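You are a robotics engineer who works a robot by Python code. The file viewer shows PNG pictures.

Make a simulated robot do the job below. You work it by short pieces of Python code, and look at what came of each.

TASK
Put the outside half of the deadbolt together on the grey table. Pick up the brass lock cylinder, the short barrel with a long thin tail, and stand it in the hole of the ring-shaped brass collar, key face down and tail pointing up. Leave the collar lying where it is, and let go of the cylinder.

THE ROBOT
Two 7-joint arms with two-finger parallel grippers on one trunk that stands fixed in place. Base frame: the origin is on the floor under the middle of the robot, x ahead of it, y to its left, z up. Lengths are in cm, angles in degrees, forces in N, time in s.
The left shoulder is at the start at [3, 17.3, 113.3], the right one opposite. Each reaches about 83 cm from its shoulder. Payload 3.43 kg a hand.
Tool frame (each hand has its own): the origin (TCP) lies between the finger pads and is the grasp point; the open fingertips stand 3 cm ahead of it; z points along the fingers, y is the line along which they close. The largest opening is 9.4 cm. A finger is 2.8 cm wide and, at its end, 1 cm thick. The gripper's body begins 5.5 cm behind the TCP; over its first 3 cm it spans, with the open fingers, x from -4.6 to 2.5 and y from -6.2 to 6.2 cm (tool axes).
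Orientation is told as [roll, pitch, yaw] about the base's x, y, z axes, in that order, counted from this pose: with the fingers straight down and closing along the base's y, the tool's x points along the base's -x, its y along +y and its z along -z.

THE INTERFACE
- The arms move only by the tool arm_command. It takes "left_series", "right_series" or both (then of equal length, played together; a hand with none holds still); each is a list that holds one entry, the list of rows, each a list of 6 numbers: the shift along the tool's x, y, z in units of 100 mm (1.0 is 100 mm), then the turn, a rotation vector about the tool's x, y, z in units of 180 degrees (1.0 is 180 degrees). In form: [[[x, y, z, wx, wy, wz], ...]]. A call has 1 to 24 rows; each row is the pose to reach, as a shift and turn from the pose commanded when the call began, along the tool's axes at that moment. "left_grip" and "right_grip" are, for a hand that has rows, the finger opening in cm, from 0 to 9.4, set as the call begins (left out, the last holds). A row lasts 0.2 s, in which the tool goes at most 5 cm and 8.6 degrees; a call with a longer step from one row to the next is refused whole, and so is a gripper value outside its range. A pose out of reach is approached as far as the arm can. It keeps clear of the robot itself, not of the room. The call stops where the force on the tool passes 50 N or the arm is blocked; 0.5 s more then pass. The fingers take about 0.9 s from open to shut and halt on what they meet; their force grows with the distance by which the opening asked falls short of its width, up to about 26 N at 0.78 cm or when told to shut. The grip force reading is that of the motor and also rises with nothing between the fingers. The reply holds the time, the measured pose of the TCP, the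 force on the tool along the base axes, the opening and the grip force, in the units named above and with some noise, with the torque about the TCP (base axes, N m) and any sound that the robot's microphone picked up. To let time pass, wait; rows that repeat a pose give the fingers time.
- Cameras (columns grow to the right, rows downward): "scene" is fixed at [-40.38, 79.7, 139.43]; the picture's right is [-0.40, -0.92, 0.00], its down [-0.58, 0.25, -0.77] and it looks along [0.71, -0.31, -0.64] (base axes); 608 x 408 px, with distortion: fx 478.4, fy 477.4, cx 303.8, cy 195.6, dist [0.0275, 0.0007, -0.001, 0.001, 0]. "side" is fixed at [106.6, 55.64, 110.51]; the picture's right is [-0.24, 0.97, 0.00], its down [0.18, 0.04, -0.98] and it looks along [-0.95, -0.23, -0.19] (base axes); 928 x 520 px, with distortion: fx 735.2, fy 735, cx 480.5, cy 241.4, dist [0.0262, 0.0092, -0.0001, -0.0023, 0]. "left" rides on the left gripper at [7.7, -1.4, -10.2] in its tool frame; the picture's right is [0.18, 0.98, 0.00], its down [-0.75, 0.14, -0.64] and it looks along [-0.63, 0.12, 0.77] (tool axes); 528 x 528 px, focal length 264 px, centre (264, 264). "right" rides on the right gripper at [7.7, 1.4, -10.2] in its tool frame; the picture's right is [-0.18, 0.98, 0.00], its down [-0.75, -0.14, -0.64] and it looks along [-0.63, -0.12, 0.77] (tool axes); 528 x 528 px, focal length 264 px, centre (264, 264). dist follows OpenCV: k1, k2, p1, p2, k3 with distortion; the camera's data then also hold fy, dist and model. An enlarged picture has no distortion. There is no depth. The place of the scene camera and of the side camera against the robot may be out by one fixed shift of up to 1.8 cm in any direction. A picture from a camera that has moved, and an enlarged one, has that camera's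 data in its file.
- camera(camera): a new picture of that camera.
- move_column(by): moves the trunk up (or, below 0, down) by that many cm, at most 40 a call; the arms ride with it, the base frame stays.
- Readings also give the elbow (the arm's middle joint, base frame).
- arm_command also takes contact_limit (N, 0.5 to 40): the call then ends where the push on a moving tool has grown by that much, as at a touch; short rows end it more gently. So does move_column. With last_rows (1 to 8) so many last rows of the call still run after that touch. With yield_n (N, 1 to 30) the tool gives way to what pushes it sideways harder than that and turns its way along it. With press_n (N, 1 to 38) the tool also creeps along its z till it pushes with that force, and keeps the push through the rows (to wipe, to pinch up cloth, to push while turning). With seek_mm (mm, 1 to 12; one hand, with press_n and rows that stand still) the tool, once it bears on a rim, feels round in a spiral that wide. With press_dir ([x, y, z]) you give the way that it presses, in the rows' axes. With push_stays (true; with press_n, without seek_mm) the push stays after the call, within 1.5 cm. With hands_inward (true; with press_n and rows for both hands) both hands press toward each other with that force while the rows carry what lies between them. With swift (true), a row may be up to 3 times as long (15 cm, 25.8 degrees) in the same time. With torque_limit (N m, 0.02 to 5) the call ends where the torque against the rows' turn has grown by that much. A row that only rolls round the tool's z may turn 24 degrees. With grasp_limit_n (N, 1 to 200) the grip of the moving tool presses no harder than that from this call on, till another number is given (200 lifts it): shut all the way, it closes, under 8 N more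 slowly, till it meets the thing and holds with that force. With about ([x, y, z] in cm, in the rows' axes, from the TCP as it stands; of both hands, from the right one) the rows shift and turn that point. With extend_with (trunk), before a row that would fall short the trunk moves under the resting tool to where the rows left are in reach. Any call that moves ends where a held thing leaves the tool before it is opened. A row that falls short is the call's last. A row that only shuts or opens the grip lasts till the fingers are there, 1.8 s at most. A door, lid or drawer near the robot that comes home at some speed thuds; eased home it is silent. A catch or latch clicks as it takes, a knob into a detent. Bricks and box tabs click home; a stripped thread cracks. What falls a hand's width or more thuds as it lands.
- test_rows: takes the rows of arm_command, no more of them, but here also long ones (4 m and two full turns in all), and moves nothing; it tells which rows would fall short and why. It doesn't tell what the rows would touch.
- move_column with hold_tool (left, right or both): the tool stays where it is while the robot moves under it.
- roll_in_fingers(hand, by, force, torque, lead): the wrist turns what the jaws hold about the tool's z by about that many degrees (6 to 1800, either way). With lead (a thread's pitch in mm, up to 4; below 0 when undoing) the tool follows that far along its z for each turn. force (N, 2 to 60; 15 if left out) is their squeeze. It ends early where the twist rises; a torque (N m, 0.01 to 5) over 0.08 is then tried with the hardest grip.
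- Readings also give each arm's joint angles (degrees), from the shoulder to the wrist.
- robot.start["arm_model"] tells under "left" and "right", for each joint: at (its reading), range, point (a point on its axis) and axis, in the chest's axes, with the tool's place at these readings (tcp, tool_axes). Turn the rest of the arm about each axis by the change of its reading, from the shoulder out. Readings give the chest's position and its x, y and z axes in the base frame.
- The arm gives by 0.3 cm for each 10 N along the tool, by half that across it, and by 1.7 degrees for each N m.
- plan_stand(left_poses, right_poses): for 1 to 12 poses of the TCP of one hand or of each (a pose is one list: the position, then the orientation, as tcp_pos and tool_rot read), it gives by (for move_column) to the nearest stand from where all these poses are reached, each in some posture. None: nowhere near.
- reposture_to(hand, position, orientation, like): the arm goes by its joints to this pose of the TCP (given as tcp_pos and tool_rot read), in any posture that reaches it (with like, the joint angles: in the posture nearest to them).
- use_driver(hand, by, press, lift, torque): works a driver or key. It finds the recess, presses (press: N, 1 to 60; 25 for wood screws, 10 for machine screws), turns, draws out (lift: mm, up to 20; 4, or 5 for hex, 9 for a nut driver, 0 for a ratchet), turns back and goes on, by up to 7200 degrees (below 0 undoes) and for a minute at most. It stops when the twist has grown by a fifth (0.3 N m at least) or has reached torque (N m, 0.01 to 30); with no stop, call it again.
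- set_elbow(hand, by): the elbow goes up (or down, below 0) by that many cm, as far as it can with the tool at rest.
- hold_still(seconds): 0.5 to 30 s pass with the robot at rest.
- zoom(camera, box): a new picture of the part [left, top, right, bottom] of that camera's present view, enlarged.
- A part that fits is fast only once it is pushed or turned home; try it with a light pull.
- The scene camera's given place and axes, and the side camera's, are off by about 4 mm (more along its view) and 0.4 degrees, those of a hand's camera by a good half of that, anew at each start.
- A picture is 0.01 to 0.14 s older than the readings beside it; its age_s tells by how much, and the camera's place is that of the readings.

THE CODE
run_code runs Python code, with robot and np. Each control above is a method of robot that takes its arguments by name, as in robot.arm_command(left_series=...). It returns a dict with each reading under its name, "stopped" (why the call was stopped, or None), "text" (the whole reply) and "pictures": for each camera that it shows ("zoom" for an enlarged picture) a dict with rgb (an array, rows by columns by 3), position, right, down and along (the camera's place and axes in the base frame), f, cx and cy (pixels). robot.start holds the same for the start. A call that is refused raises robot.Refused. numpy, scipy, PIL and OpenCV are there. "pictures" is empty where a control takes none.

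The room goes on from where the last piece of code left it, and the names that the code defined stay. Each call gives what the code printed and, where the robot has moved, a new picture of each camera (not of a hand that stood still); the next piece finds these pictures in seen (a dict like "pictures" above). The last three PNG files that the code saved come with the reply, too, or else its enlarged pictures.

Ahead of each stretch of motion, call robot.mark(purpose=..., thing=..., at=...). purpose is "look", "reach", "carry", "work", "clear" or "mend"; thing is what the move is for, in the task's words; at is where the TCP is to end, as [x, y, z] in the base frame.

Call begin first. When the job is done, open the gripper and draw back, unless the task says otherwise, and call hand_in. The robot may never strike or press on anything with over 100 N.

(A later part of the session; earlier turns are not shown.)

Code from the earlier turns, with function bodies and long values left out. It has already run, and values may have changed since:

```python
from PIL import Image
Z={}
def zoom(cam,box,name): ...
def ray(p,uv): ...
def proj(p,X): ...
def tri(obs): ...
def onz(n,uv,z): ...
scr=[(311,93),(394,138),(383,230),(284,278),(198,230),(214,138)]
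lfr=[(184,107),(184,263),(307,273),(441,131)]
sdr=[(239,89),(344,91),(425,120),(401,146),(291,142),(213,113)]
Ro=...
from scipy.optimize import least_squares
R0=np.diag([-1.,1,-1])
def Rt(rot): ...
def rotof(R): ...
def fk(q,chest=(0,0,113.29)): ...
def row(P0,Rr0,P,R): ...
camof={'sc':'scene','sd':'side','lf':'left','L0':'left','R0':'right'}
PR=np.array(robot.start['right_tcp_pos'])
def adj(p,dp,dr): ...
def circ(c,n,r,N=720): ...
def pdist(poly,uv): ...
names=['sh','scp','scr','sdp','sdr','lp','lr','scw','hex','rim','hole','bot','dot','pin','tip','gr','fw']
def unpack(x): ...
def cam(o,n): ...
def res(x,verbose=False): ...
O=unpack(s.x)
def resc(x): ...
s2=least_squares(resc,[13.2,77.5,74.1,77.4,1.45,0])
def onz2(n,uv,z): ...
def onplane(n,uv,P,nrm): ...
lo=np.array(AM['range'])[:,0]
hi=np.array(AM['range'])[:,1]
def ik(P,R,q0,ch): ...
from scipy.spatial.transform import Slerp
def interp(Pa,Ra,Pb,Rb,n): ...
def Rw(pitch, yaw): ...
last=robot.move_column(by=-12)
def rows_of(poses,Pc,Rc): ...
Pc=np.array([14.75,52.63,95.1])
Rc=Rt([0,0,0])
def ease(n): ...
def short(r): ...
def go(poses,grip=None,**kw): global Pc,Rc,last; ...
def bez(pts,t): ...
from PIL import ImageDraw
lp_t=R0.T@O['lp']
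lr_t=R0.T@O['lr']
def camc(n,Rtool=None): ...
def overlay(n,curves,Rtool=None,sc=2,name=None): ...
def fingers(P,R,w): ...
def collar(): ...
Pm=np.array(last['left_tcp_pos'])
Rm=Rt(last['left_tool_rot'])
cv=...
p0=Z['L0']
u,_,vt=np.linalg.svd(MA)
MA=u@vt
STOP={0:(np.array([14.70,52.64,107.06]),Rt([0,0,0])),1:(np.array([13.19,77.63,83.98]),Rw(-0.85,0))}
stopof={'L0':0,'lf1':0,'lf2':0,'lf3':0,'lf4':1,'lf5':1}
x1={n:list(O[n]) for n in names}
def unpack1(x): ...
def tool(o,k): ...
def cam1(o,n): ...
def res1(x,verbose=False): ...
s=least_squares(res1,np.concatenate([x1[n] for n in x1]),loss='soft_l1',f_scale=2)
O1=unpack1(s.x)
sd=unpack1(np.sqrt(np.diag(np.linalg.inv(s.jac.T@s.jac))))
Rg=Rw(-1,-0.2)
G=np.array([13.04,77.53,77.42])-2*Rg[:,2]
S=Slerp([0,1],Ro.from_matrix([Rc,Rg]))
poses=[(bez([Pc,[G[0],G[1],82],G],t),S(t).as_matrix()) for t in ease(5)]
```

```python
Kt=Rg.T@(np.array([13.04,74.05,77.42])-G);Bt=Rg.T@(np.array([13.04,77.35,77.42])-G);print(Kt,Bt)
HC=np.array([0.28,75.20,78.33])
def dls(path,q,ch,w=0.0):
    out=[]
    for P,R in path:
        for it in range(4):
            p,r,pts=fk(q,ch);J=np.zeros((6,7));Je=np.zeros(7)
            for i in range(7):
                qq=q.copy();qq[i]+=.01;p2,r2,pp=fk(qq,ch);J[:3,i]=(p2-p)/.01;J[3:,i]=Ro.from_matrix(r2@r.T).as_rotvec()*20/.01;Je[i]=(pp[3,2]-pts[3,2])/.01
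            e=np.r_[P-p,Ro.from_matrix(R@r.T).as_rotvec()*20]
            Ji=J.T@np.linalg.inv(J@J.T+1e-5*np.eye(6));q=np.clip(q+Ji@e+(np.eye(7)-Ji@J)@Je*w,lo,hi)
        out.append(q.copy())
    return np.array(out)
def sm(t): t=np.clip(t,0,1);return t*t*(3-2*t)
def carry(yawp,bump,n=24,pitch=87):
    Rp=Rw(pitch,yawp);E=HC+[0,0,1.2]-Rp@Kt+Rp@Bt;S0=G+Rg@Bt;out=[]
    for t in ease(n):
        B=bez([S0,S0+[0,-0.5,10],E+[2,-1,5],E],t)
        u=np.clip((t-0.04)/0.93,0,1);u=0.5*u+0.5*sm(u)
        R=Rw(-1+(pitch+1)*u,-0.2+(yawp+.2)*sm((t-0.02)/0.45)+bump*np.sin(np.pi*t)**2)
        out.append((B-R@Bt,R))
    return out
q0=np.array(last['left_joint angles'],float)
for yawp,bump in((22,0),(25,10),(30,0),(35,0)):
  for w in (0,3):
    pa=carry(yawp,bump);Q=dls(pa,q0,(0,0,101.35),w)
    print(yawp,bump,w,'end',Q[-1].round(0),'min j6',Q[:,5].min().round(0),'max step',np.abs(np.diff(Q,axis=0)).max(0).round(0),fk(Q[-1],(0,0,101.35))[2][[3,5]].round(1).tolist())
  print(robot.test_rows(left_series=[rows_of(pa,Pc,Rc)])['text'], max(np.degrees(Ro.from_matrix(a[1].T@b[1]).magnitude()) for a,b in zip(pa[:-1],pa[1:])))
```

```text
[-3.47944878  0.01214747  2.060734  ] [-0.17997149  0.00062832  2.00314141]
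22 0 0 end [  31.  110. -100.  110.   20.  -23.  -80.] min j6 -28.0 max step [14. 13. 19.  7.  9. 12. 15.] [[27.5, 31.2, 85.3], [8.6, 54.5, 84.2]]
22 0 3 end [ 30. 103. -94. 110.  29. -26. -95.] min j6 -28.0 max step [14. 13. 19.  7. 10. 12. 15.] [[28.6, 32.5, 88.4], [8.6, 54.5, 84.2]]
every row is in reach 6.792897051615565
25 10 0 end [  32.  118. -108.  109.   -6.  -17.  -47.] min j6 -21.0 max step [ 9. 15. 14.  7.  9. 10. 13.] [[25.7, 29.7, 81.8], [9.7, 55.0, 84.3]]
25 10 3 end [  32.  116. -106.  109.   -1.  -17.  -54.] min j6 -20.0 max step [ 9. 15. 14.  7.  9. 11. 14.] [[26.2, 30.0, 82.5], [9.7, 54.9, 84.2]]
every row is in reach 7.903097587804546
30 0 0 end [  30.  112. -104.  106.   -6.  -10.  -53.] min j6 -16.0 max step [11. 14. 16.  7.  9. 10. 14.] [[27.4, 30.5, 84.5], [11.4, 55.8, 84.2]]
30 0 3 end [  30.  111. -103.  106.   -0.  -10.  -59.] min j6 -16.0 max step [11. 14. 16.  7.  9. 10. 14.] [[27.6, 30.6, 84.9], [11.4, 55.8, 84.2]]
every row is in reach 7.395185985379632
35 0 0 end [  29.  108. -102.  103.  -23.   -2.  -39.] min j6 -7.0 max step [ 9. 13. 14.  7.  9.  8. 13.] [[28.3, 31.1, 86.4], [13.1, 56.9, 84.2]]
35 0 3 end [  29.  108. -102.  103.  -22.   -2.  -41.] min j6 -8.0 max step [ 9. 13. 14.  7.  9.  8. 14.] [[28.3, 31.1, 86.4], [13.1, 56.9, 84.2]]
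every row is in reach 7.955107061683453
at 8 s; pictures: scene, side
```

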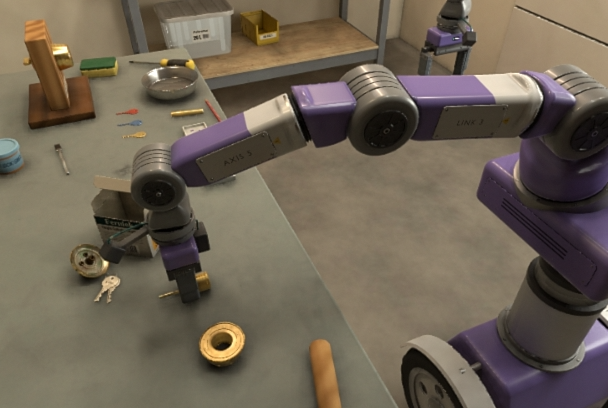

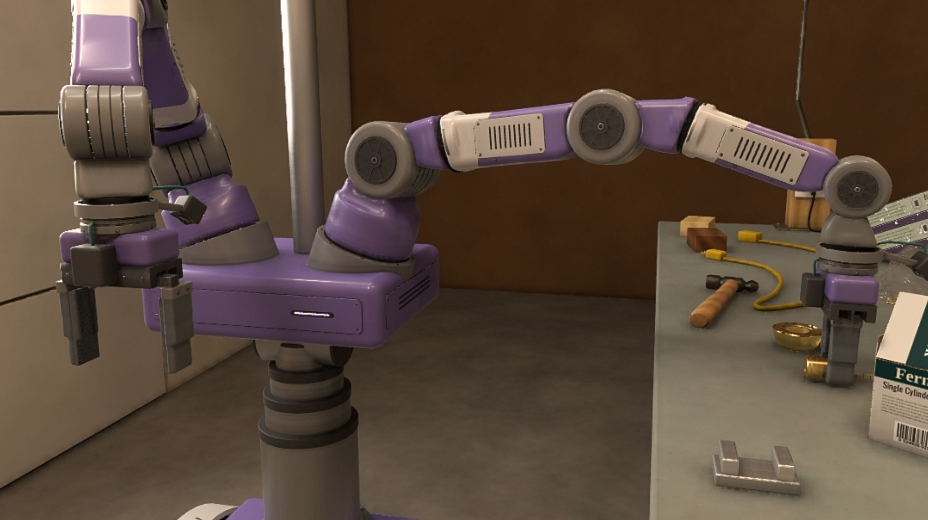

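```python
pa=carry(17,0)
Q=dls(pa,q0,(0,0,101.35),0);print(Q[-1].round(0),np.abs(np.diff(Q,axis=0)).max(0).round(0))
for P,R in pa[::2]+pa[-1:]:print((P+R@Kt).round(1),(P+R@[-4.6,0,-5.5]).round(1),(P+R@[0,0,-20.5]).round(1))
t=robot.test_rows(left_series=[rows_of(pa,Pc,Rc)])['text'];print(t)
assert t.startswith('every')
robot.mark(purpose="carry",thing="brass lock cylinder",at=[float(v) for v in (pa[-1][0]-[0,0,2.7]).round(2)])
go(pa)
zoom('left',[170,130,370,330],'lf7')
zoom('side',[725,275,880,362],'sd7')
zoom('scene',[180,295,275,375],'sc7')
```

```text
[ 31.  99. -91. 112.  30. -37. -99.] [15. 11. 21.  7.  9. 13. 14.]
[13.  74.  77.9] [13.  73.  85.5] [ 13.   77.9 100.4]
[12.9 73.9 79.3] [12.9 72.7 86.8] [ 12.9  77.2 101.8]
[12.6 73.8 80.7] [12.7 72.  88.1] [ 12.5  75.2 103.5]
[12.  73.6 82.1] [12.3 70.8 89.2] [ 12.2  72.  104.8]
[10.9 73.5 83. ] [11.8 69.6 89.5] [ 12.2  67.9 105.1]
[ 9.2 73.4 83.5] [10.7 68.3 88.9] [ 12.1  63.5 103.8]
[ 7.  73.6 83.4] [ 8.9 67.4 87.5] [ 11.3  59.4 100.8]
[ 4.9 73.8 82.9] [ 7.  67.  85.5] [10.2 56.4 96.7]
[ 3.  74.2 82.2] [ 5.2 67.  83.4] [ 9.  54.7 92.3]
[ 1.7 74.6 81.3] [ 3.9 67.3 81.5] [ 8.  53.9 88.6]
[ 0.8 74.9 80.5] [ 3.1 67.6 80. ] [ 7.3 53.7 85.9]
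[ 0.4 75.2 79.8] [ 2.6 67.9 79.1] [ 6.9 53.8 84.4]
[ 0.3 75.2 79.5] [ 2.5 67.9 78.8] [ 6.8 53.8 84.2]
every row is in reach
{'stopped': None, 'time': 13.3, 'left_tcp_pos': [0.78, 73.5, 83.0], 'left_tool_rot': [-1.6, 86.7, -74.9], 'left_wrist_force': [0.0, -0.5, -1.8], 'left_torque': [0.0, -0.02, 0.0], 'left_gripper_width': 2.88, 'left_finger_force': 26.0, 'left_joint angles': [31.2, 95.7, -88.0, 112.5, 31.2, -39.0, -104.1], 'left_elbow': [28.75, 34.81, 91.57], 'chest position': [-0.06, -0.03, 101.44]}
lf7 {'position': array([ 2.41, 63.7 , 91.44]), 'right': array([0.9387, 0.2934, 0.1811]), 'down': array([ 0.3304, -0.6156, -0.7155]), 'along': array([-0.0985,  0.7315, -0.6748]), 'f': 698.4, 'cx': 248.2, 'cy': 353.8, 'age_s': 0.042, 'rgb': (528, 528, 3)}
sd7 {'position': array([106.6 ,  55.64, 110.51]), 'right': array([-0.2356,  0.9719,  0.    ]), 'down': array([ 0.1814,  0.044 , -0.9824]), 'along': array([-0.9548, -0.2315, -0.1866]), 'f': 4384.6, 'cx': -1449.9, 'cy': -199.4, 'age_s': 0.071, 'rgb': (518, 928, 3)}
sc7 {'position': array([-40.38,  79.7 , 139.43]), 'right': array([-0.3976, -0.9176,  0.    ]), 'down': array([-0.5832,  0.2527, -0.772 ]), 'along': array([ 0.7084, -0.3069, -0.6356]), 'f': 2455.8, 'cx': 694.9, 'cy': -510.7, 'age_s': 0.098, 'rgb': (410, 608, 3)}
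at 13 s; pictures: scene, left, side, lf7.png, sd7.png, sc7.png
```

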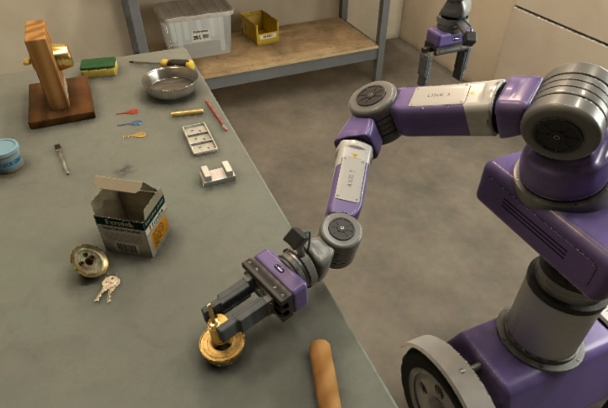

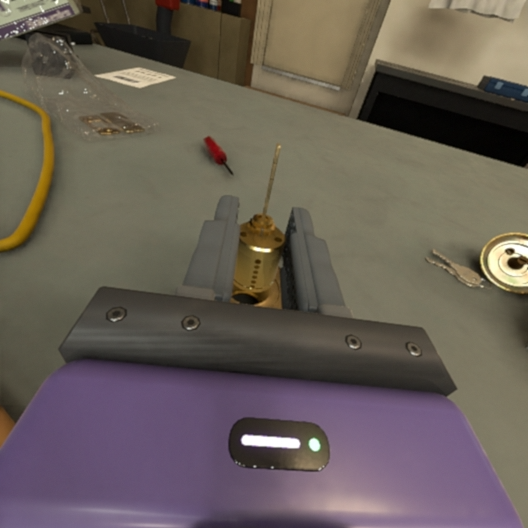

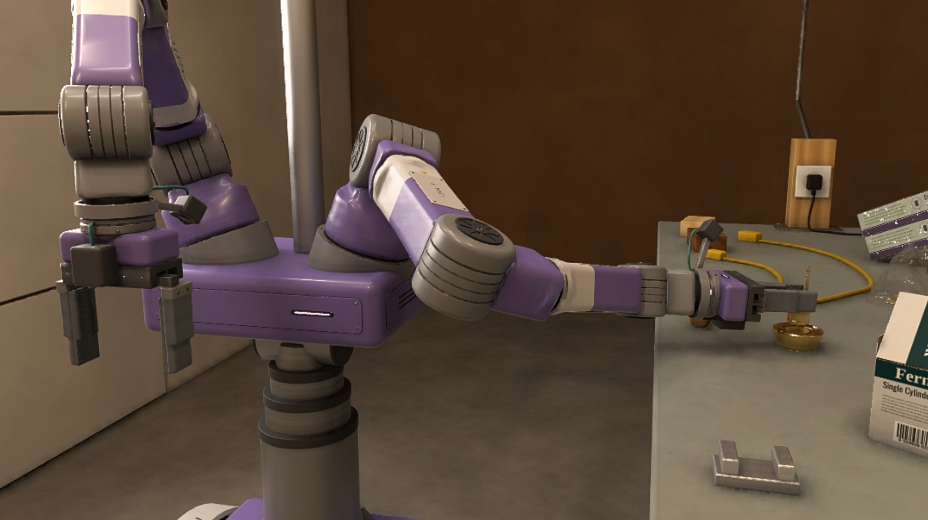

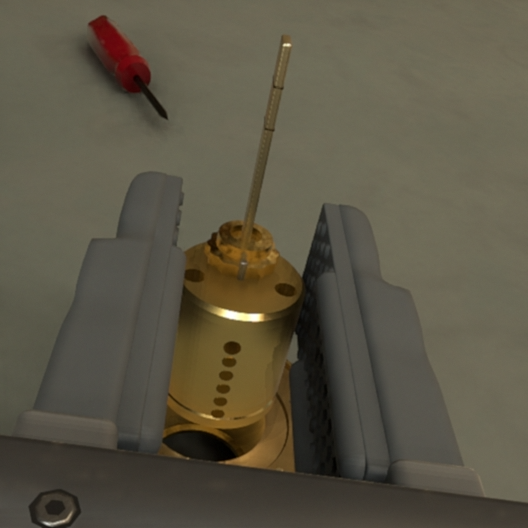

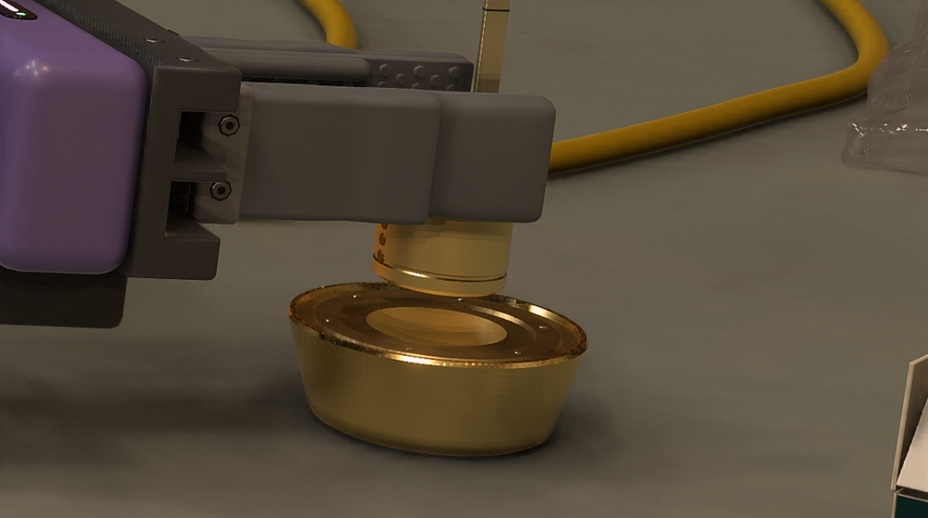

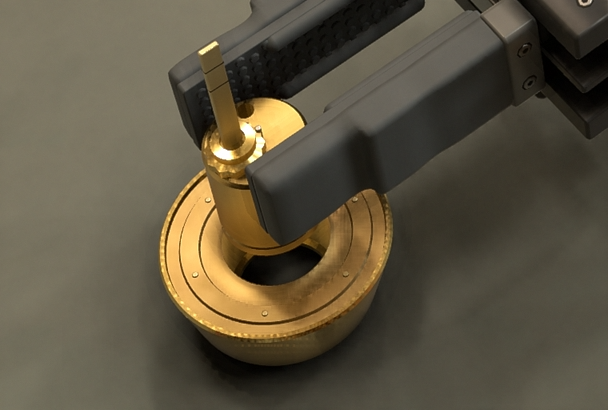

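```python
zoom('left',[215,230,305,320],'lf8')
zoom('scene',[190,305,262,373],'sc8')
print(Pc,rotof(Rc),fk(last['left_joint angles'],last['chest position'])[0])
STOP[2]=(Pc.copy(),Rc.copy());stopof.update(lf7=2,lf8=2)
def ov(n,curves,sc=2,box=None,o=None):
    p=cam1(o or O1,n);im=Image.fromarray(p['rgb']);im=im.resize((im.width*sc,im.height*sc),Image.BICUBIC);d=ImageDraw.Draw(im)
    for C,col in curves:
        uv=(proj(p,C)+0.5)*sc-0.5
        if len(uv)==1:d.ellipse([uv[0,0]-2,uv[0,1]-2,uv[0,0]+2,uv[0,1]+2],outline=col)
        else:
            for u in uv[::6]:d.point(tuple(u),fill=col);d.point((u[0]+1,u[1]),fill=col)
    if box:im=im.crop([b*sc for b in box])
    im.save(n+'_o.png')
def collar1():
    cx,cy,zr,rr,ph=O1['hex']
    return [(circ([cx,cy,O1['rim'][1]],[0,0,1],O1['rim'][0]),'lime'),(circ([cx,cy,O1['hole'][1]],[0,0,1],O1['hole'][0]),'lime')]
def barrel(P,R):
    K=P+R@Kt;B=P+R@Bt;a=(B-K)/np.linalg.norm(B-K)
    return [(circ(K+a*0.1,a,1.44),'red'),(circ(B,a,1.44),'cyan')]
cvs=collar1()+barrel(Pc,Rc)
ov('lf8',cvs,2);ov('sd7',cvs,3,[270,180,610,400]);ov('sc8',cvs,2)
```

```text
lf8 {'position': array([ 2.41, 63.7 , 91.44]), 'right': array([0.9387, 0.2934, 0.1811]), 'down': array([ 0.3304, -0.6156, -0.7155]), 'along': array([-0.0985,  0.7315, -0.6748]), 'f': 1552.0, 'cx': 287.5, 'cy': 199.5, 'age_s': 0.042, 'rgb': (528, 528, 3)}
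sc8 {'position': array([-40.38,  79.7 , 139.43]), 'right': array([-0.3976, -0.9176,  0.    ]), 'down': array([-0.5832,  0.2527, -0.772 ]), 'along': array([ 0.7084, -0.3069, -0.6356]), 'f': 2890.8, 'cx': 773.4, 'cy': -661.6, 'age_s': 0.098, 'rgb': (410, 608, 3)}
[ 0.81681696 73.40260282 83.1125308 ] [  0.  87. -73.] [ 0.68375723 73.34612389 83.18605139]
at 13 s; pictures: lf8_o.png, sd7_o.png, sc8_o.png
```

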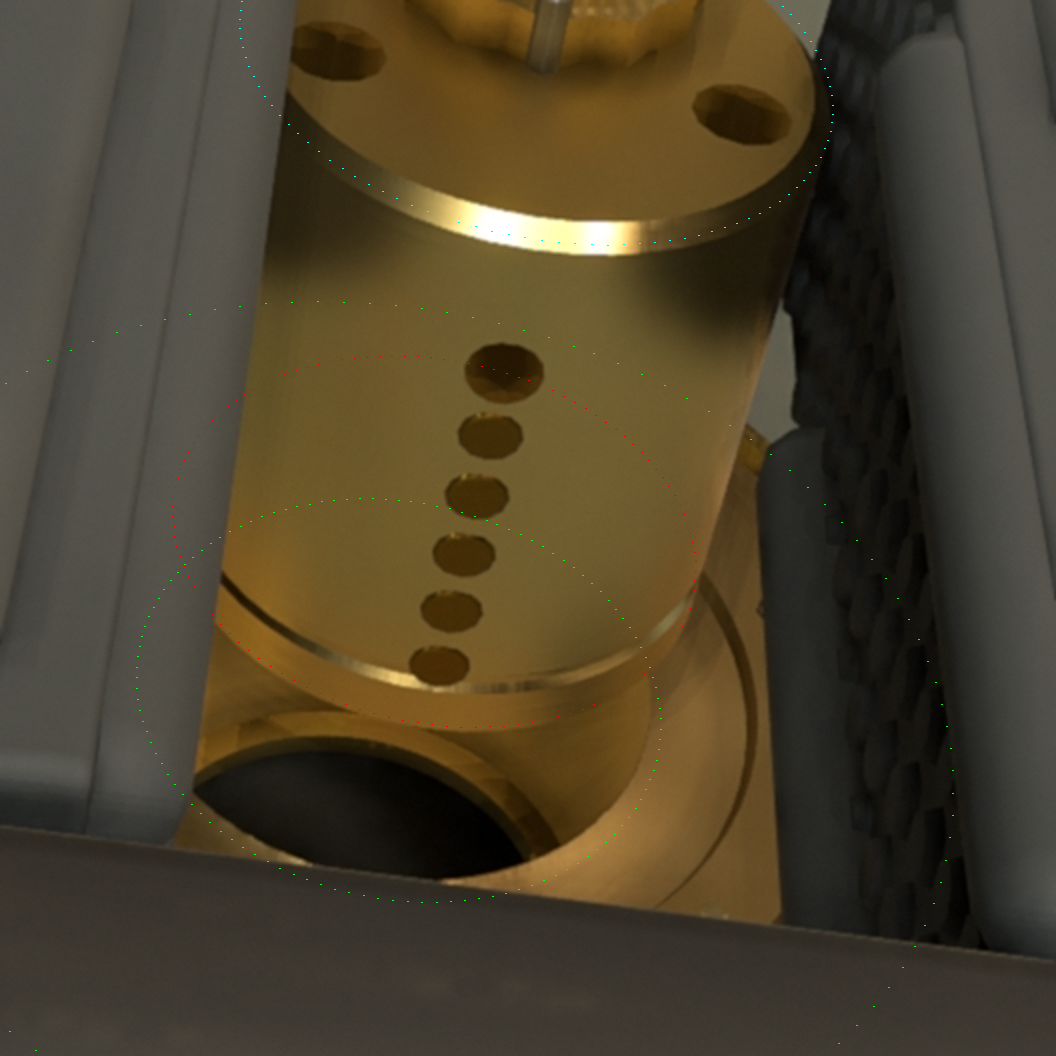

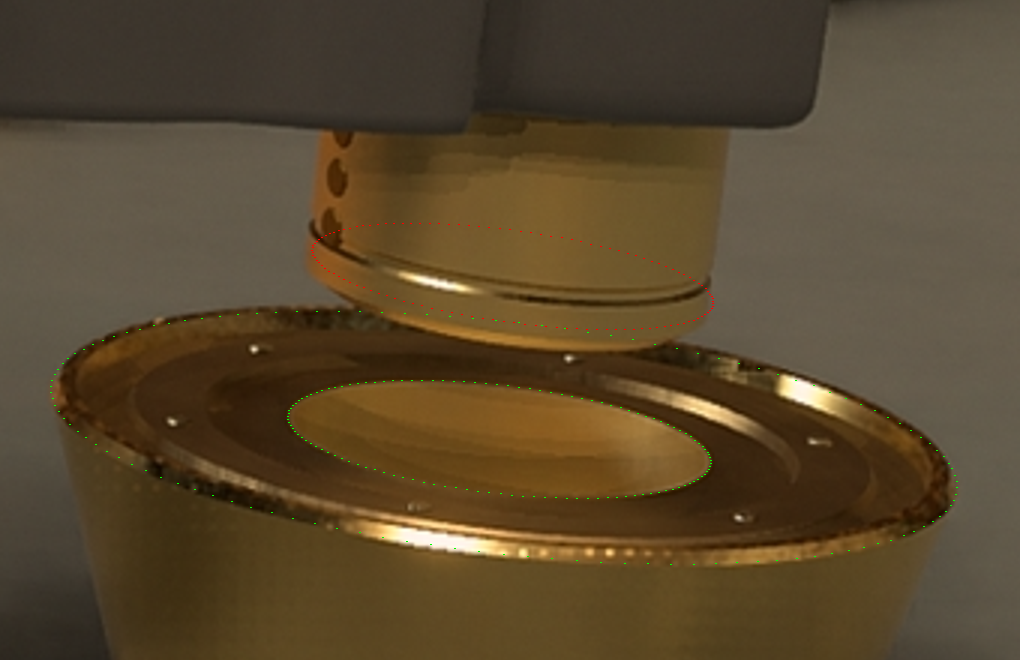

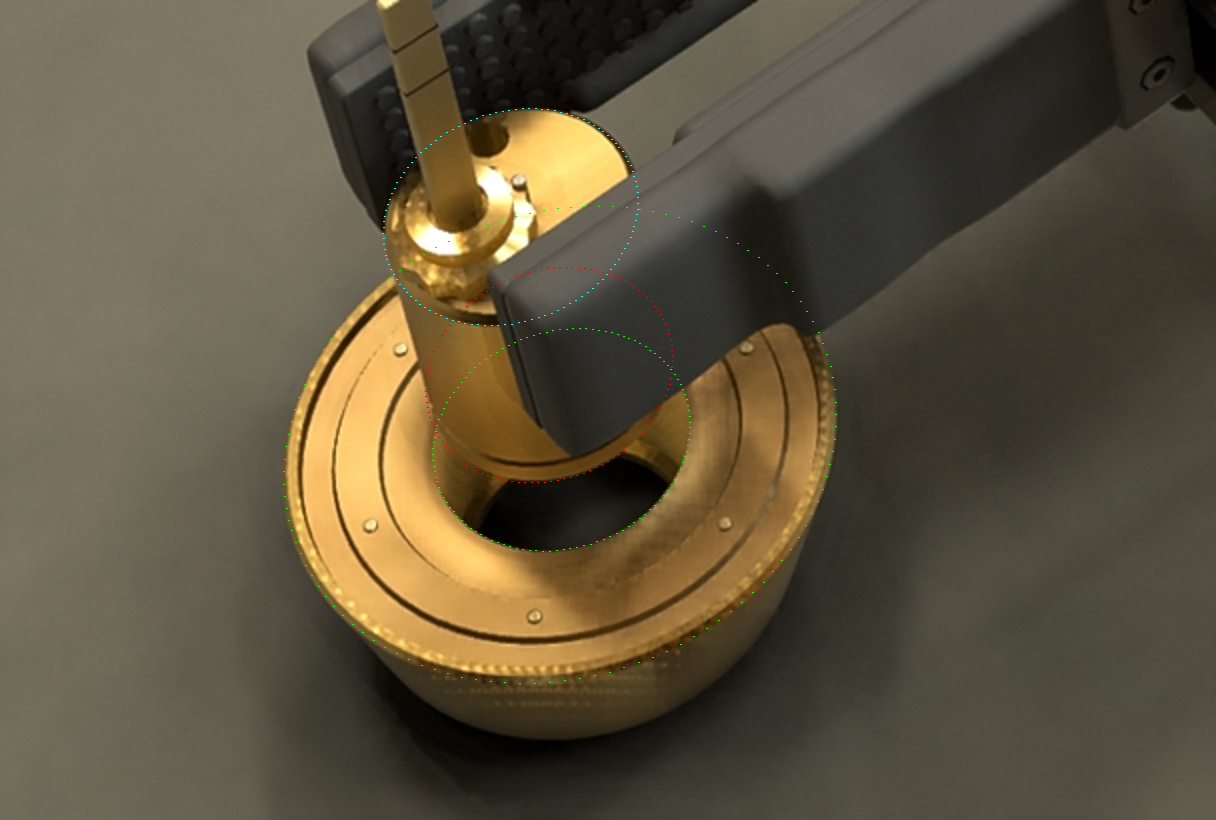

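```python
def fit3(x,verbose=False):
    o=dict(O1);o['t2']=x[:6];P,R=tool(o,2);r=list(x[:3]/.2)+list(x[3:6]/.4)+list(x[6:9]/.05)+[(x[9]-.35)/.1,(x[10]-1.44)/.02]
    K=P+R@(Kt+x[6:9]);B=P+R@(Bt+x[6:9]);a=(B-K)/np.linalg.norm(B-K);Rr=x[10]
    def line(n,uvs,s):
        e=[]
        for uv in uvs:
            oo,d=ray(cam1(o,n),uv);nn=np.cross(d,a);nn/=np.linalg.norm(nn);e.append(abs((K-oo)@nn)-Rr)
        r.extend(np.array(e)/s)
        if verbose:print(n,'line',np.round(e,3))
    def cv(n,C,uvs,s):
        Pp=proj(cam1(o,n),C);e=[pdist(Pp,np.array(u,float)) for u in uvs];r.extend(np.array(e)/s)
        if verbose:print(n,np.round(e,1))
    f3=lambda L:[((u+.5)/3-.5+270,(v+.5)/3-.5+180) for u,v in L];f2=lambda L:[((u+.5)/2-.5,(v+.5)/2-.5) for u,v in L]
    line('sd7',f3([(318,150),(309,225),(728,150),(718,240),(710,300)]),.02)
    line('sc8',f2([(402,300),(420,380)]),.03);line('lf8',f2([(808,210),(748,420),(715,530)]),.02)
    Gv=circ(K+a*x[9],a,Rr-.01,360)
    cv('sd7',Gv,f3([(430,281),(520,299),(620,301),(680,292),(350,256)]),1);cv('sc8',Gv,f2([(520,464),(560,463),(490,457)]),1)
    cv('lf8',Gv,f2([(300,640),(500,689),(620,657),(690,600),(230,582)]),1.5)
    Tp=circ(B,a,Rr-.08,360);cv('sc8',Tp,f2([(525,110),(600,133),(627,170)]),1.5);cv('lf8',Tp,f2([(400,179),(590,220),(740,190),(812,95),(300,105)]),2)
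    cv('lf8',collar1()[1][0],f2([(650,700),(620,795),(560,847),(480,874),(240,833)]),1.5)
    if verbose:print('K',K.round(2),'axis',a.round(3),'P',P.round(2));return K,a,P,R
    return r
s3=least_squares(fit3,[0]*9+[.35,1.44]);print(s3.x.round(3));K,a,Pt,Rtt=fit3(s3.x,True)
print('box corner',(Pt+Rtt@[-4.6,0,-5.5]).round(2),'finger corner',(Pt+Rtt@[-1.4,0,3]).round(2),'wrist',(Pt+Rtt@[0,0,-20.5]).round(2))
zoom('side',[600,235,780,345],'sd8')
```

```text
[ 0.069 -0.067 -0.036 -0.092 -0.309 -0.003  0.045  0.002  0.025  0.327
  1.444]
sd7 line [ 0.003  0.007  0.     0.005 -0.001]
sc8 line [-0.005  0.037]
lf8 line [0.003 0.014 0.012]
sd7 [ 0.   0.8 -0.5 -1.5  0. ]
sc8 [-0.1  0.7 -0.6]
lf8 [ 0.3  1.3  0.2  2.3 -1.2]
sc8 [-0.8 -1.1 -0.7]
lf8 [ 1.4 -1.3 -3.7 -3.8 -0. ]
lf8 [ 0.2 -0.2 -0.4 -1.3  0.7]
K [ 0.36 75.15 79.53] axis [-0.019  0.034  0.999] P [ 0.89 73.34 83.08]
box corner [ 2.58 67.85 78.79] finger corner [ 0.04 76.13 81.51] wrist [ 6.86 53.76 84.21]
sd8 {'position': array([106.6 ,  55.64, 110.51]), 'right': array([-0.2356,  0.9719,  0.    ]), 'down': array([ 0.1814,  0.044 , -0.9824]), 'along': array([-0.9548, -0.2315, -0.1866]), 'f': 3463.8, 'cx': -521.7, 'cy': 30.2, 'age_s': 0.071, 'rgb': (518, 928, 3)}
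at 13 s; pictures: sd8.png
```

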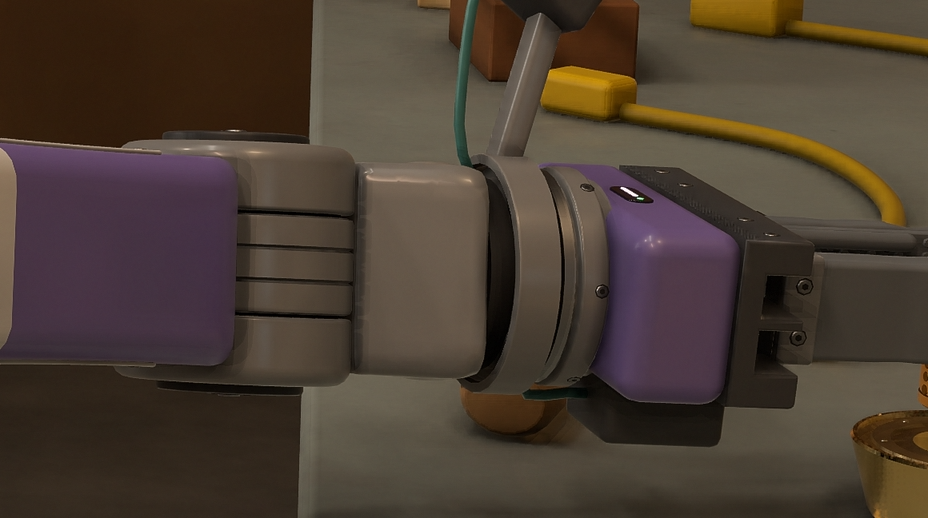

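```python
dxy=np.array([-0.07,0.03,0])
poses=[(Pc+dxy*min(1,i/2)+[0,0,-dz],Rc) for i,dz in enumerate([0.35,0.8,1.2,1.55,1.9,2.25,2.5],1)]
robot.mark(purpose="carry",thing="brass lock cylinder",at=[float(v) for v in poses[-1][0].round(2)])
go(poses,contact_limit=4)
zoom('side',[690,285,845,372],'sd9')
zoom('scene',[180,295,275,375],'sc9')
zoom('left',[195,200,325,330],'lf9')
```

```text
{'stopped': "stopped in row 5 (left hand): the force on the tool changed by as much as was asked; the commanded pose now lies on the row's line, as far along as the tool got", 'time': 14.8, 'left_tcp_pos': [0.63, 73.36, 82.05], 'left_tool_rot': [-0.7, 86.8, -73.9], 'left_wrist_force': [0.7, -0.8, -1.6], 'left_torque': [-0.03, 0.01, -0.02], 'left_gripper_width': 2.88, 'left_finger_force': 25.8, 'left_joint angles': [31.7, 97.1, -87.3, 111.3, 33.6, -38.7, -105.0], 'left_elbow': [28.31, 34.71, 90.81], 'chest position': [0.02, 0.06, 101.32]}
time: 14.8
left_tcp_pos: [0.63, 73.36, 82.05]
left_tool_rot: [-0.7, 86.8, -73.9]
left_wrist_force: [0.7, -0.8, -1.6]
left_torque: [-0.03, 0.01, -0.02]
left_gripper_width: 2.88
left_finger_force: 25.8
left_joint angles: [31.7, 97.1, -87.3, 111.3, 33.6, -38.7, -105.0]
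left_elbow: [28.31, 34.71, 90.81]
right_tcp_pos: [46.89, 5.83, 87.12]
right_tool_rot: [0.0, 0.0, 0.0]
right_wrist_force: [0.3, 1.1, -0.1]
right_torque: [0.01, 0.01, 0.01]
right_gripper_width: 9.38
right_finger_force: 0.0
right_joint angles: [-35.8, 51.6, -11.0, 86.3, -11.3, 52.8, 35.8]
right_elbow: [25.75, -8.84, 122.96]
left joints allow a turn about the tool's z of: [100.0, -360.0]
trunk travel left (down, up): [-13.0, 28.0]
chest position: [0.02, 0.06, 101.32]
chest axes: [[1.0, 0.0, 0.0], [0.0, 1.0, -0.0003], [0.0, 0.0003, 1.0]]
stopped in row 5 (left hand): the force on the tool changed by as much as was asked; the commanded pose now lies on the row's line, as far along as the tool got
sd9 {'position': array([106.6 ,  55.64, 110.51]), 'right': array([-0.2356,  0.9719,  0.    ]), 'down': array([ 0.1814,  0.044 , -0.9824]), 'along': array([-0.9548, -0.2315, -0.1866]), 'f': 4384.6, 'cx': -1243.2, 'cy': -259.3, 'age_s': 0.105, 'rgb': (518, 928, 3)}
sc9 {'position': array([-40.38,  79.7 , 139.43]), 'right': array([-0.3976, -0.9176,  0.    ]), 'down': array([-0.5832,  0.2527, -0.772 ]), 'along': array([ 0.7084, -0.3069, -0.6356]), 'f': 2455.8, 'cx': 694.9, 'cy': -510.7, 'age_s': 0.065, 'rgb': (410, 608, 3)}
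lf9 {'position': array([ 2.28, 63.57, 90.17]), 'right': array([0.9381, 0.2929, 0.1848]), 'down': array([ 0.3324, -0.6121, -0.7176]), 'along': array([-0.097 ,  0.7346, -0.6716]), 'f': 1074.5, 'cx': 280.2, 'cy': 259.9, 'age_s': 0.043, 'rgb': (528, 528, 3)}
at 15 s; pictures: scene, left, side, sd9.png, sc9.png, lf9.png
```

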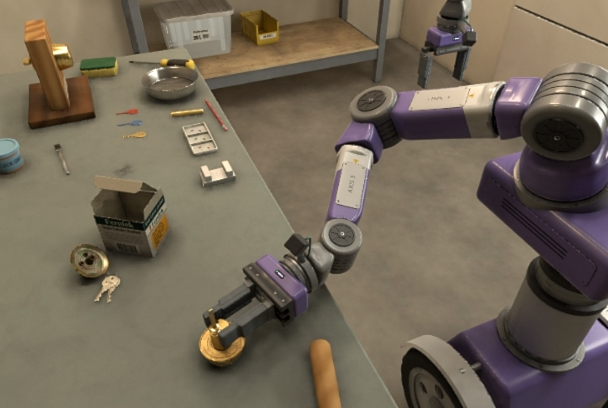

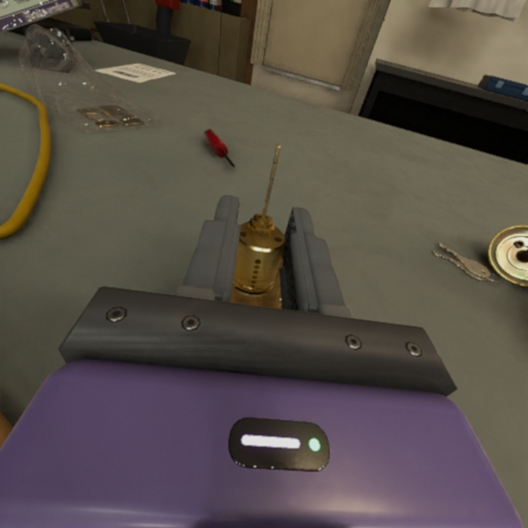

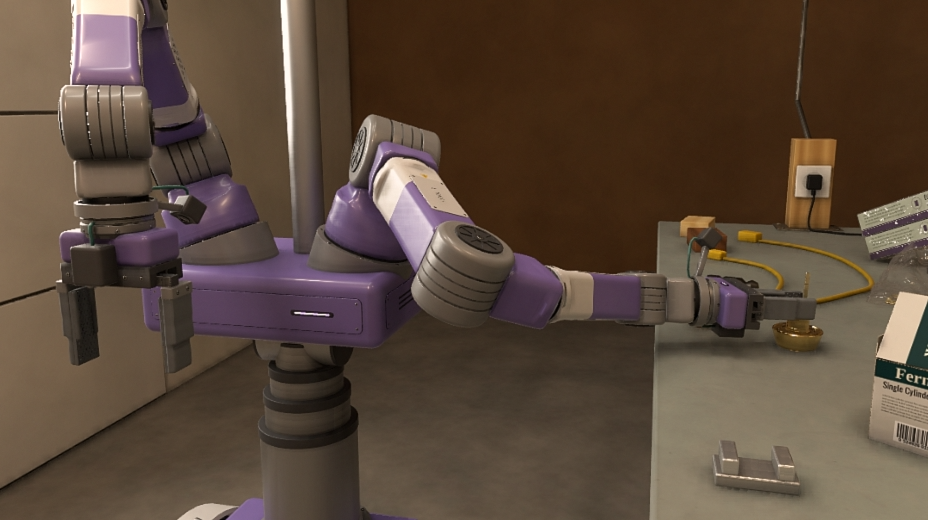

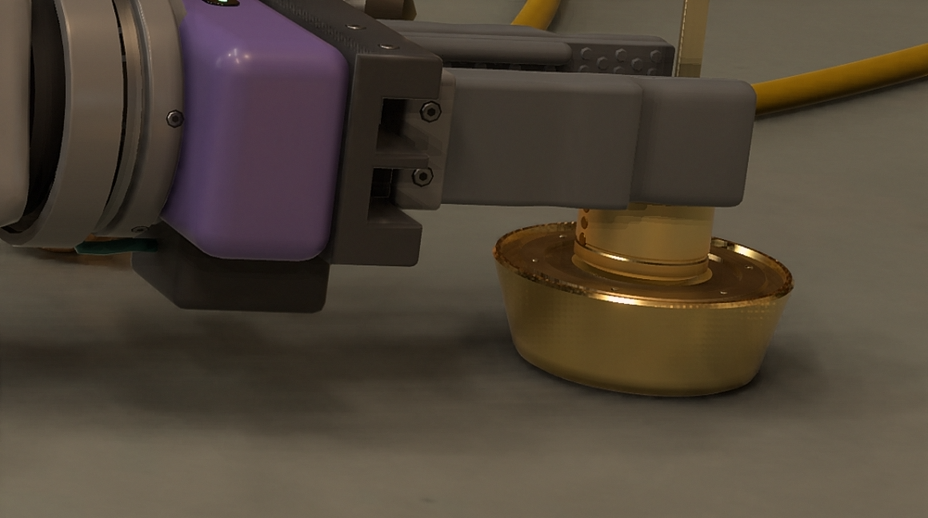

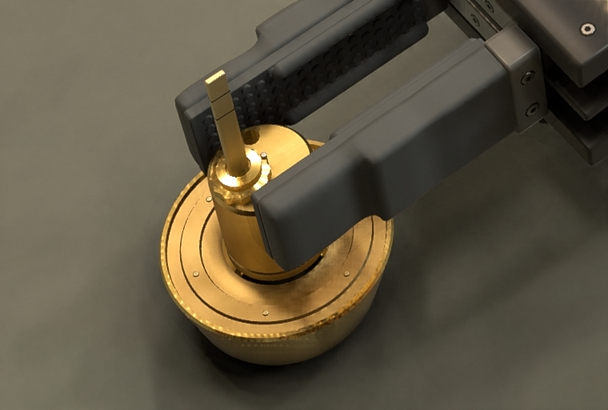

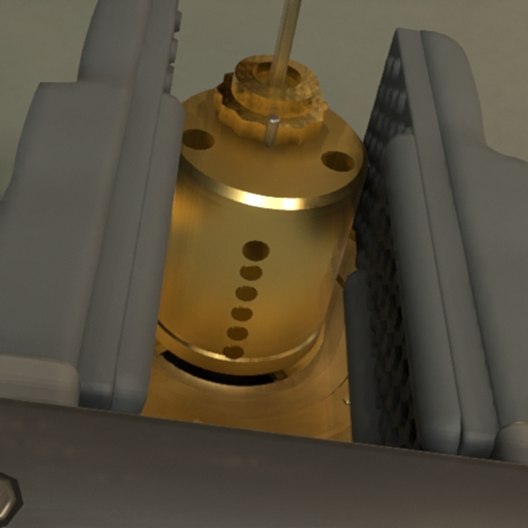

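```python
zoom('side',[765,305,830,350],'sd10')
zoom('scene',[192,312,254,370],'sc10')
zoom('left',[215,240,303,328],'lf10')
for n,b in(('sd10',None),('sc10',(150,40,470,330)),('lf10',(0,150,450,450))):
    im=Image.fromarray(Z[n]['rgb'])
    if b:im=im.crop(b);im=im.resize((im.width*3,im.height*3),Image.BICUBIC)
    im=im.point(lambda v:int(255*(v/255)**0.7));im.save(n+'_e.png')
```

```text
sd10 {'position': array([106.6 ,  55.64, 110.51]), 'right': array([-0.2356,  0.9719,  0.    ]), 'down': array([ 0.1814,  0.044 , -0.9824]), 'along': array([-0.9548, -0.2315, -0.1866]), 'f': 8484.2, 'cx': -3184.7, 'cy': -731.6, 'age_s': 0.105, 'rgb': (518, 928, 3)}
sc10 {'position': array([-40.38,  79.7 , 139.43]), 'right': array([-0.3976, -0.9176,  0.    ]), 'down': array([-0.5832,  0.2527, -0.772 ]), 'along': array([ 0.7084, -0.3069, -0.6356]), 'f': 3386.5, 'cx': 874.9, 'cy': -824.6, 'age_s': 0.065, 'rgb': (410, 608, 3)}
lf10 {'position': array([ 2.28, 63.57, 90.17]), 'right': array([0.9381, 0.2929, 0.1848]), 'down': array([ 0.3324, -0.6121, -0.7176]), 'along': array([-0.097 ,  0.7346, -0.6716]), 'f': 1587.3, 'cx': 294.0, 'cy': 144.0, 'age_s': 0.043, 'rgb': (528, 528, 3)}
at 15 s; pictures: sd10_e.png, sc10_e.png, lf10_e.png
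```

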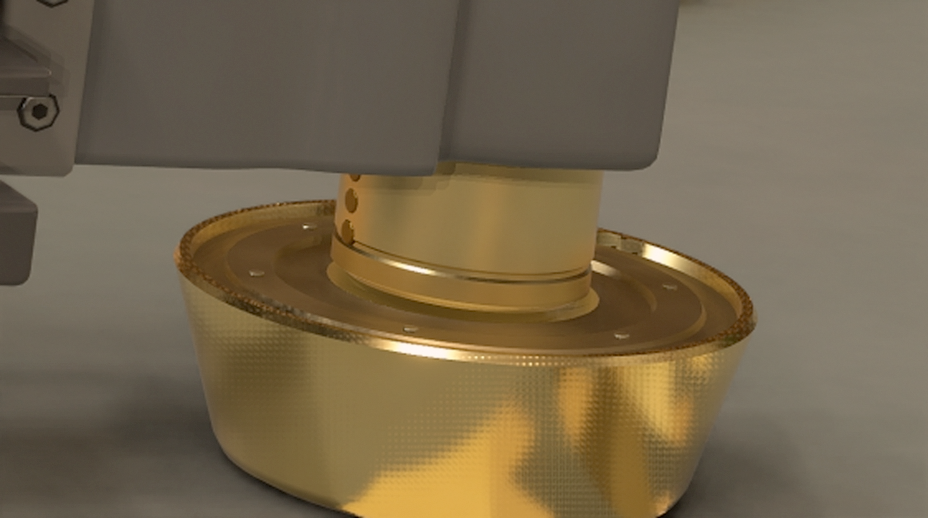

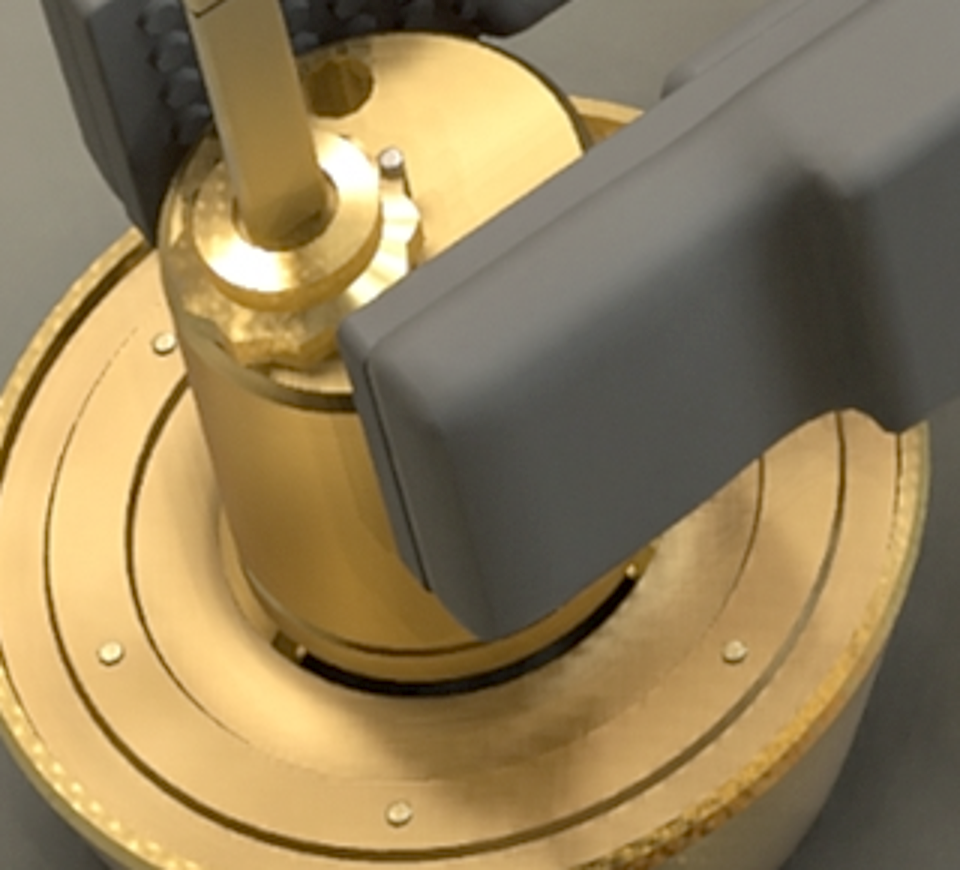

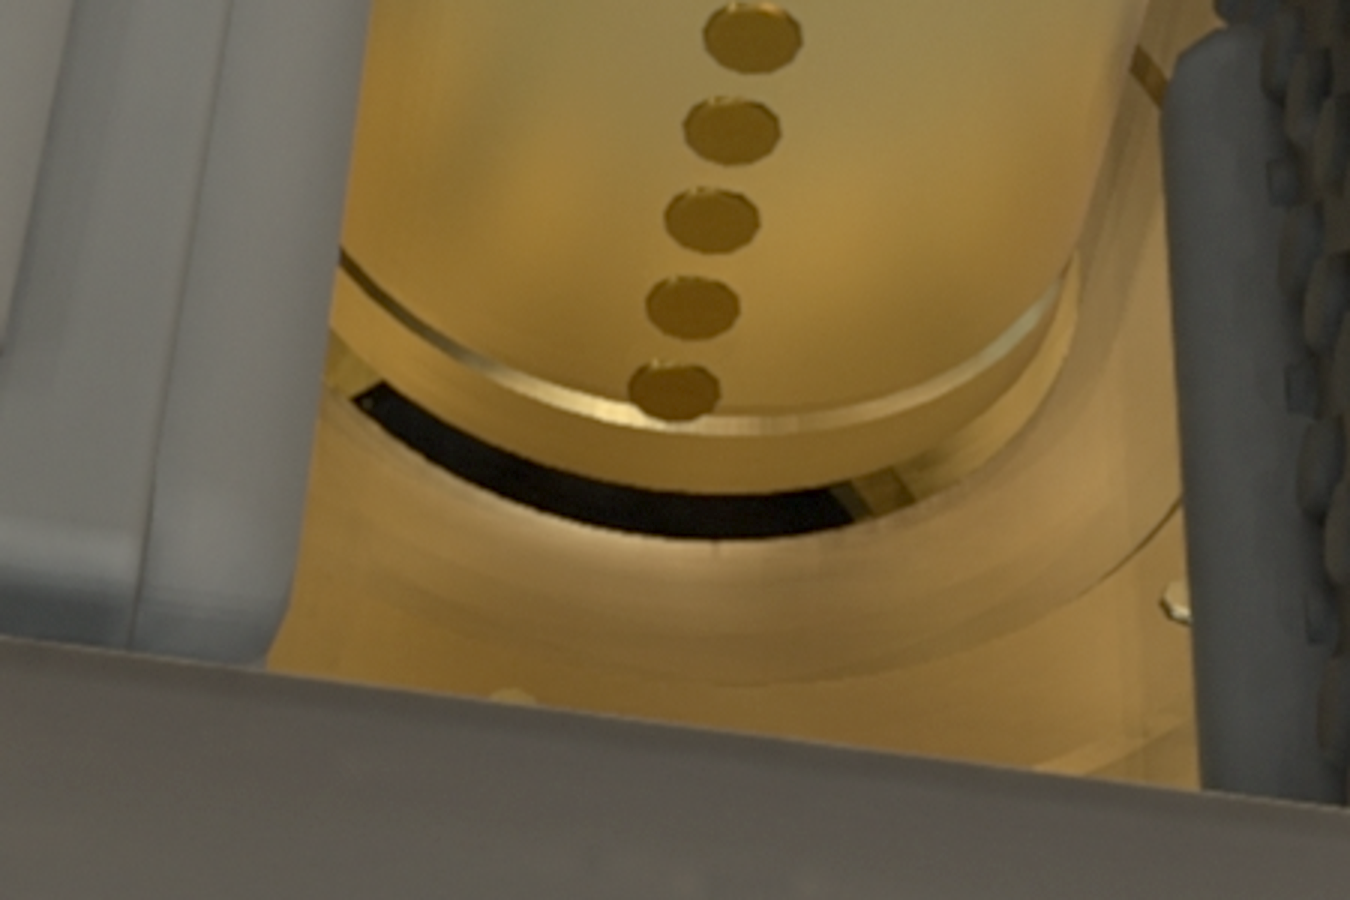

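```python
STOP[3]=(np.array([0.75,73.43,82.05]),Rc.copy());stopof.update(lf9=3,lf10=3)
def fit4(x,verbose=False):
    o=dict(O1);o['t3']=x[:6];P,R=tool(o,3);r=list(x[:3]/.2)+list(x[3:6]/.4)+list((x[6:9]-s3.x[6:9])/.03)+[(x[9]-.327)/.02,(x[10]-1.444)/.01]
    K=P+R@(Kt+x[6:9]);B=P+R@(Bt+x[6:9]);a=(B-K)/np.linalg.norm(B-K);Rr=x[10]
    hc=np.array([O1['hex'][0]+x[11],O1['hex'][1]+x[12],O1['hole'][1]])
    def line(n,uvs,s):
        e=[]
        for uv in uvs:
            oo,d=ray(cam1(o,n),uv);nn=np.cross(d,a);nn/=np.linalg.norm(nn);e.append(abs((K-oo)@nn)-Rr)
        r.extend(np.array(e)/s)
        if verbose:print(n,'line',np.round(e,3))
    def cv(n,C,uvs,s):
        Pp=proj(cam1(o,n),C);e=[pdist(Pp,np.array(u,float)) for u in uvs];r.extend(np.array(e)/s)
        if verbose:print(n,np.round(e,1))
    f=lambda L,ox,oy:[((u+.5)/3-.5+ox,(v+.5)/3-.5+oy) for u,v in L]
    line('sd10',[(336,215),(332,245),(601,185),(594,255),(590,285)],.015);line('sc10',f([(185,370),(225,510)],150,40),.03)
    Gv=circ(K+a*x[9],a,Rr-.01,360);Hh=circ(hc,[0,0,1],O1['hole'][0],360)
    cv('sd10',Gv,[(420,268),(500,279),(570,276),(360,250)],1.5);cv('sc10',Gv,f([(430,652),(330,640)],150,40),1)
    cv('lf10',Gv,f([(730,426),(500,374),(350,262),(950,385),(1050,295)],0,150),1.5)
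    cv('sd10',Hh,[(327,272),(599,301),(420,315),(510,322),(570,317),(360,298)],1.5)
    cv('sc10',Hh,f([(415,697),(300,668),(560,655),(640,570),(220,540),(240,605)],150,40),1)
    cv('lf10',Hh,f([(720,540),(500,496),(360,408),(900,510),(1020,425),(1078,290)],0,150),1.5)
    cv('sc10',circ(B,a,Rr-.08,360),f([(410,33),(520,62),(575,130)],150,40),1.5)
    if verbose:print('K',K.round(3),'hole',hc.round(3),'axis',a.round(3),'P',P.round(2));return K,a,P,R,hc
    return r
s4=least_squares(fit4,[0]*6+list(s3.x[6:])+[0,0]);print(s4.x.round(3));K,a,Pt,Rtt,hc=fit4(s4.x,True)
print('box corner',(Pt+Rtt@[-4.6,0,-5.5]).round(2))
```

```text
[ 0.023 -0.098 -0.031 -0.065 -0.521 -0.     0.04   0.004  0.025  0.328
  1.445  0.001 -0.014]
sd10 line [-0.007 -0.001 -0.016  0.    -0.003]
sc10 line [0.019 0.015]
sd10 [-0.4 -0.8 -1.5 -0. ]
sc10 [0.2 1.2]
lf10 [ 0.5  0.7 -0.9  1.8  0.4]
sd10 [ 0.1 -0.4  1.1 -1.3 -1.6  0.9]
sc10 [-0.7 -0.1 -0.7 -1.7 -0.2 -0.5]
lf10 [-0.9 -0.1 -0.2 -0.3 -1.2 -0.8]
sc10 [-0.4 -0.1 -1. ]
K [ 0.272 75.143 78.462] hole [ 0.282 75.187 78.312] axis [-0.023  0.037  0.999] P [ 0.77 73.33 82.02]
box corner [ 2.47 67.82 77.76]
at 15 s; pictures: none, as the robot has not moved
```

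```python
Pc=np.array([0.75,73.43,82.05]);Rc=STOP[3][1].copy()
st=[(0.01,0.05,0.03),(0.01,0.055,0.12),(0.01,0.055,0.25),(0.012,0.05,0.42),(0.015,0.045,0.65),(0.018,0.04,0.92),(0.022,0.032,1.2),(0.025,0.028,1.45)]
poses=[(Pc+[dx,dy,-dz],Rc) for dx,dy,dz in st]
robot.mark(purpose="carry",thing="brass lock cylinder",at=[float(v) for v in poses[-1][0].round(2)])
go(poses,contact_limit=5)
zoom('side',[690,285,845,372],'sd11')
zoom('scene',[180,295,275,375],'sc11')
zoom('left',[195,200,325,330],'lf11')
```

```text
{'stopped': None, 'time': 16.8, 'left_tcp_pos': [0.78, 73.44, 80.66], 'left_tool_rot': [-1.0, 86.8, -74.3], 'left_wrist_force': [0.9, -0.4, -1.5], 'left_torque': [-0.01, -0.01, 0.01], 'left_gripper_width': 2.88, 'left_finger_force': 26.1, 'left_joint angles': [32.4, 99.3, -87.0, 109.5, 36.3, -37.7, -105.6], 'left_elbow': [27.99, 34.59, 89.55], 'chest position': [0.02, 0.04, 101.32]}
sd11 {'position': array([106.6 ,  55.64, 110.51]), 'right': array([-0.2356,  0.9719,  0.    ]), 'down': array([ 0.1814,  0.044 , -0.9824]), 'along': array([-0.9548, -0.2315, -0.1866]), 'f': 4384.6, 'cx': -1243.2, 'cy': -259.3, 'age_s': 0.106, 'rgb': (518, 928, 3)}
sc11 {'position': array([-40.38,  79.7 , 139.43]), 'right': array([-0.3976, -0.9176,  0.    ]), 'down': array([-0.5832,  0.2527, -0.772 ]), 'along': array([ 0.7084, -0.3069, -0.6356]), 'f': 2455.8, 'cx': 694.9, 'cy': -510.7, 'age_s': 0.067, 'rgb': (410, 608, 3)}
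lf11 {'position': array([ 2.29, 63.62, 88.82]), 'right': array([0.9379, 0.2935, 0.1847]), 'down': array([ 0.3327, -0.6112, -0.7182]), 'along': array([-0.0979,  0.7351, -0.6709]), 'f': 1074.5, 'cx': 280.2, 'cy': 259.9, 'age_s': 0.044, 'rgb': (528, 528, 3)}
at 17 s; pictures: scene, left, side, sd11.png, sc11.png, lf11.png
```

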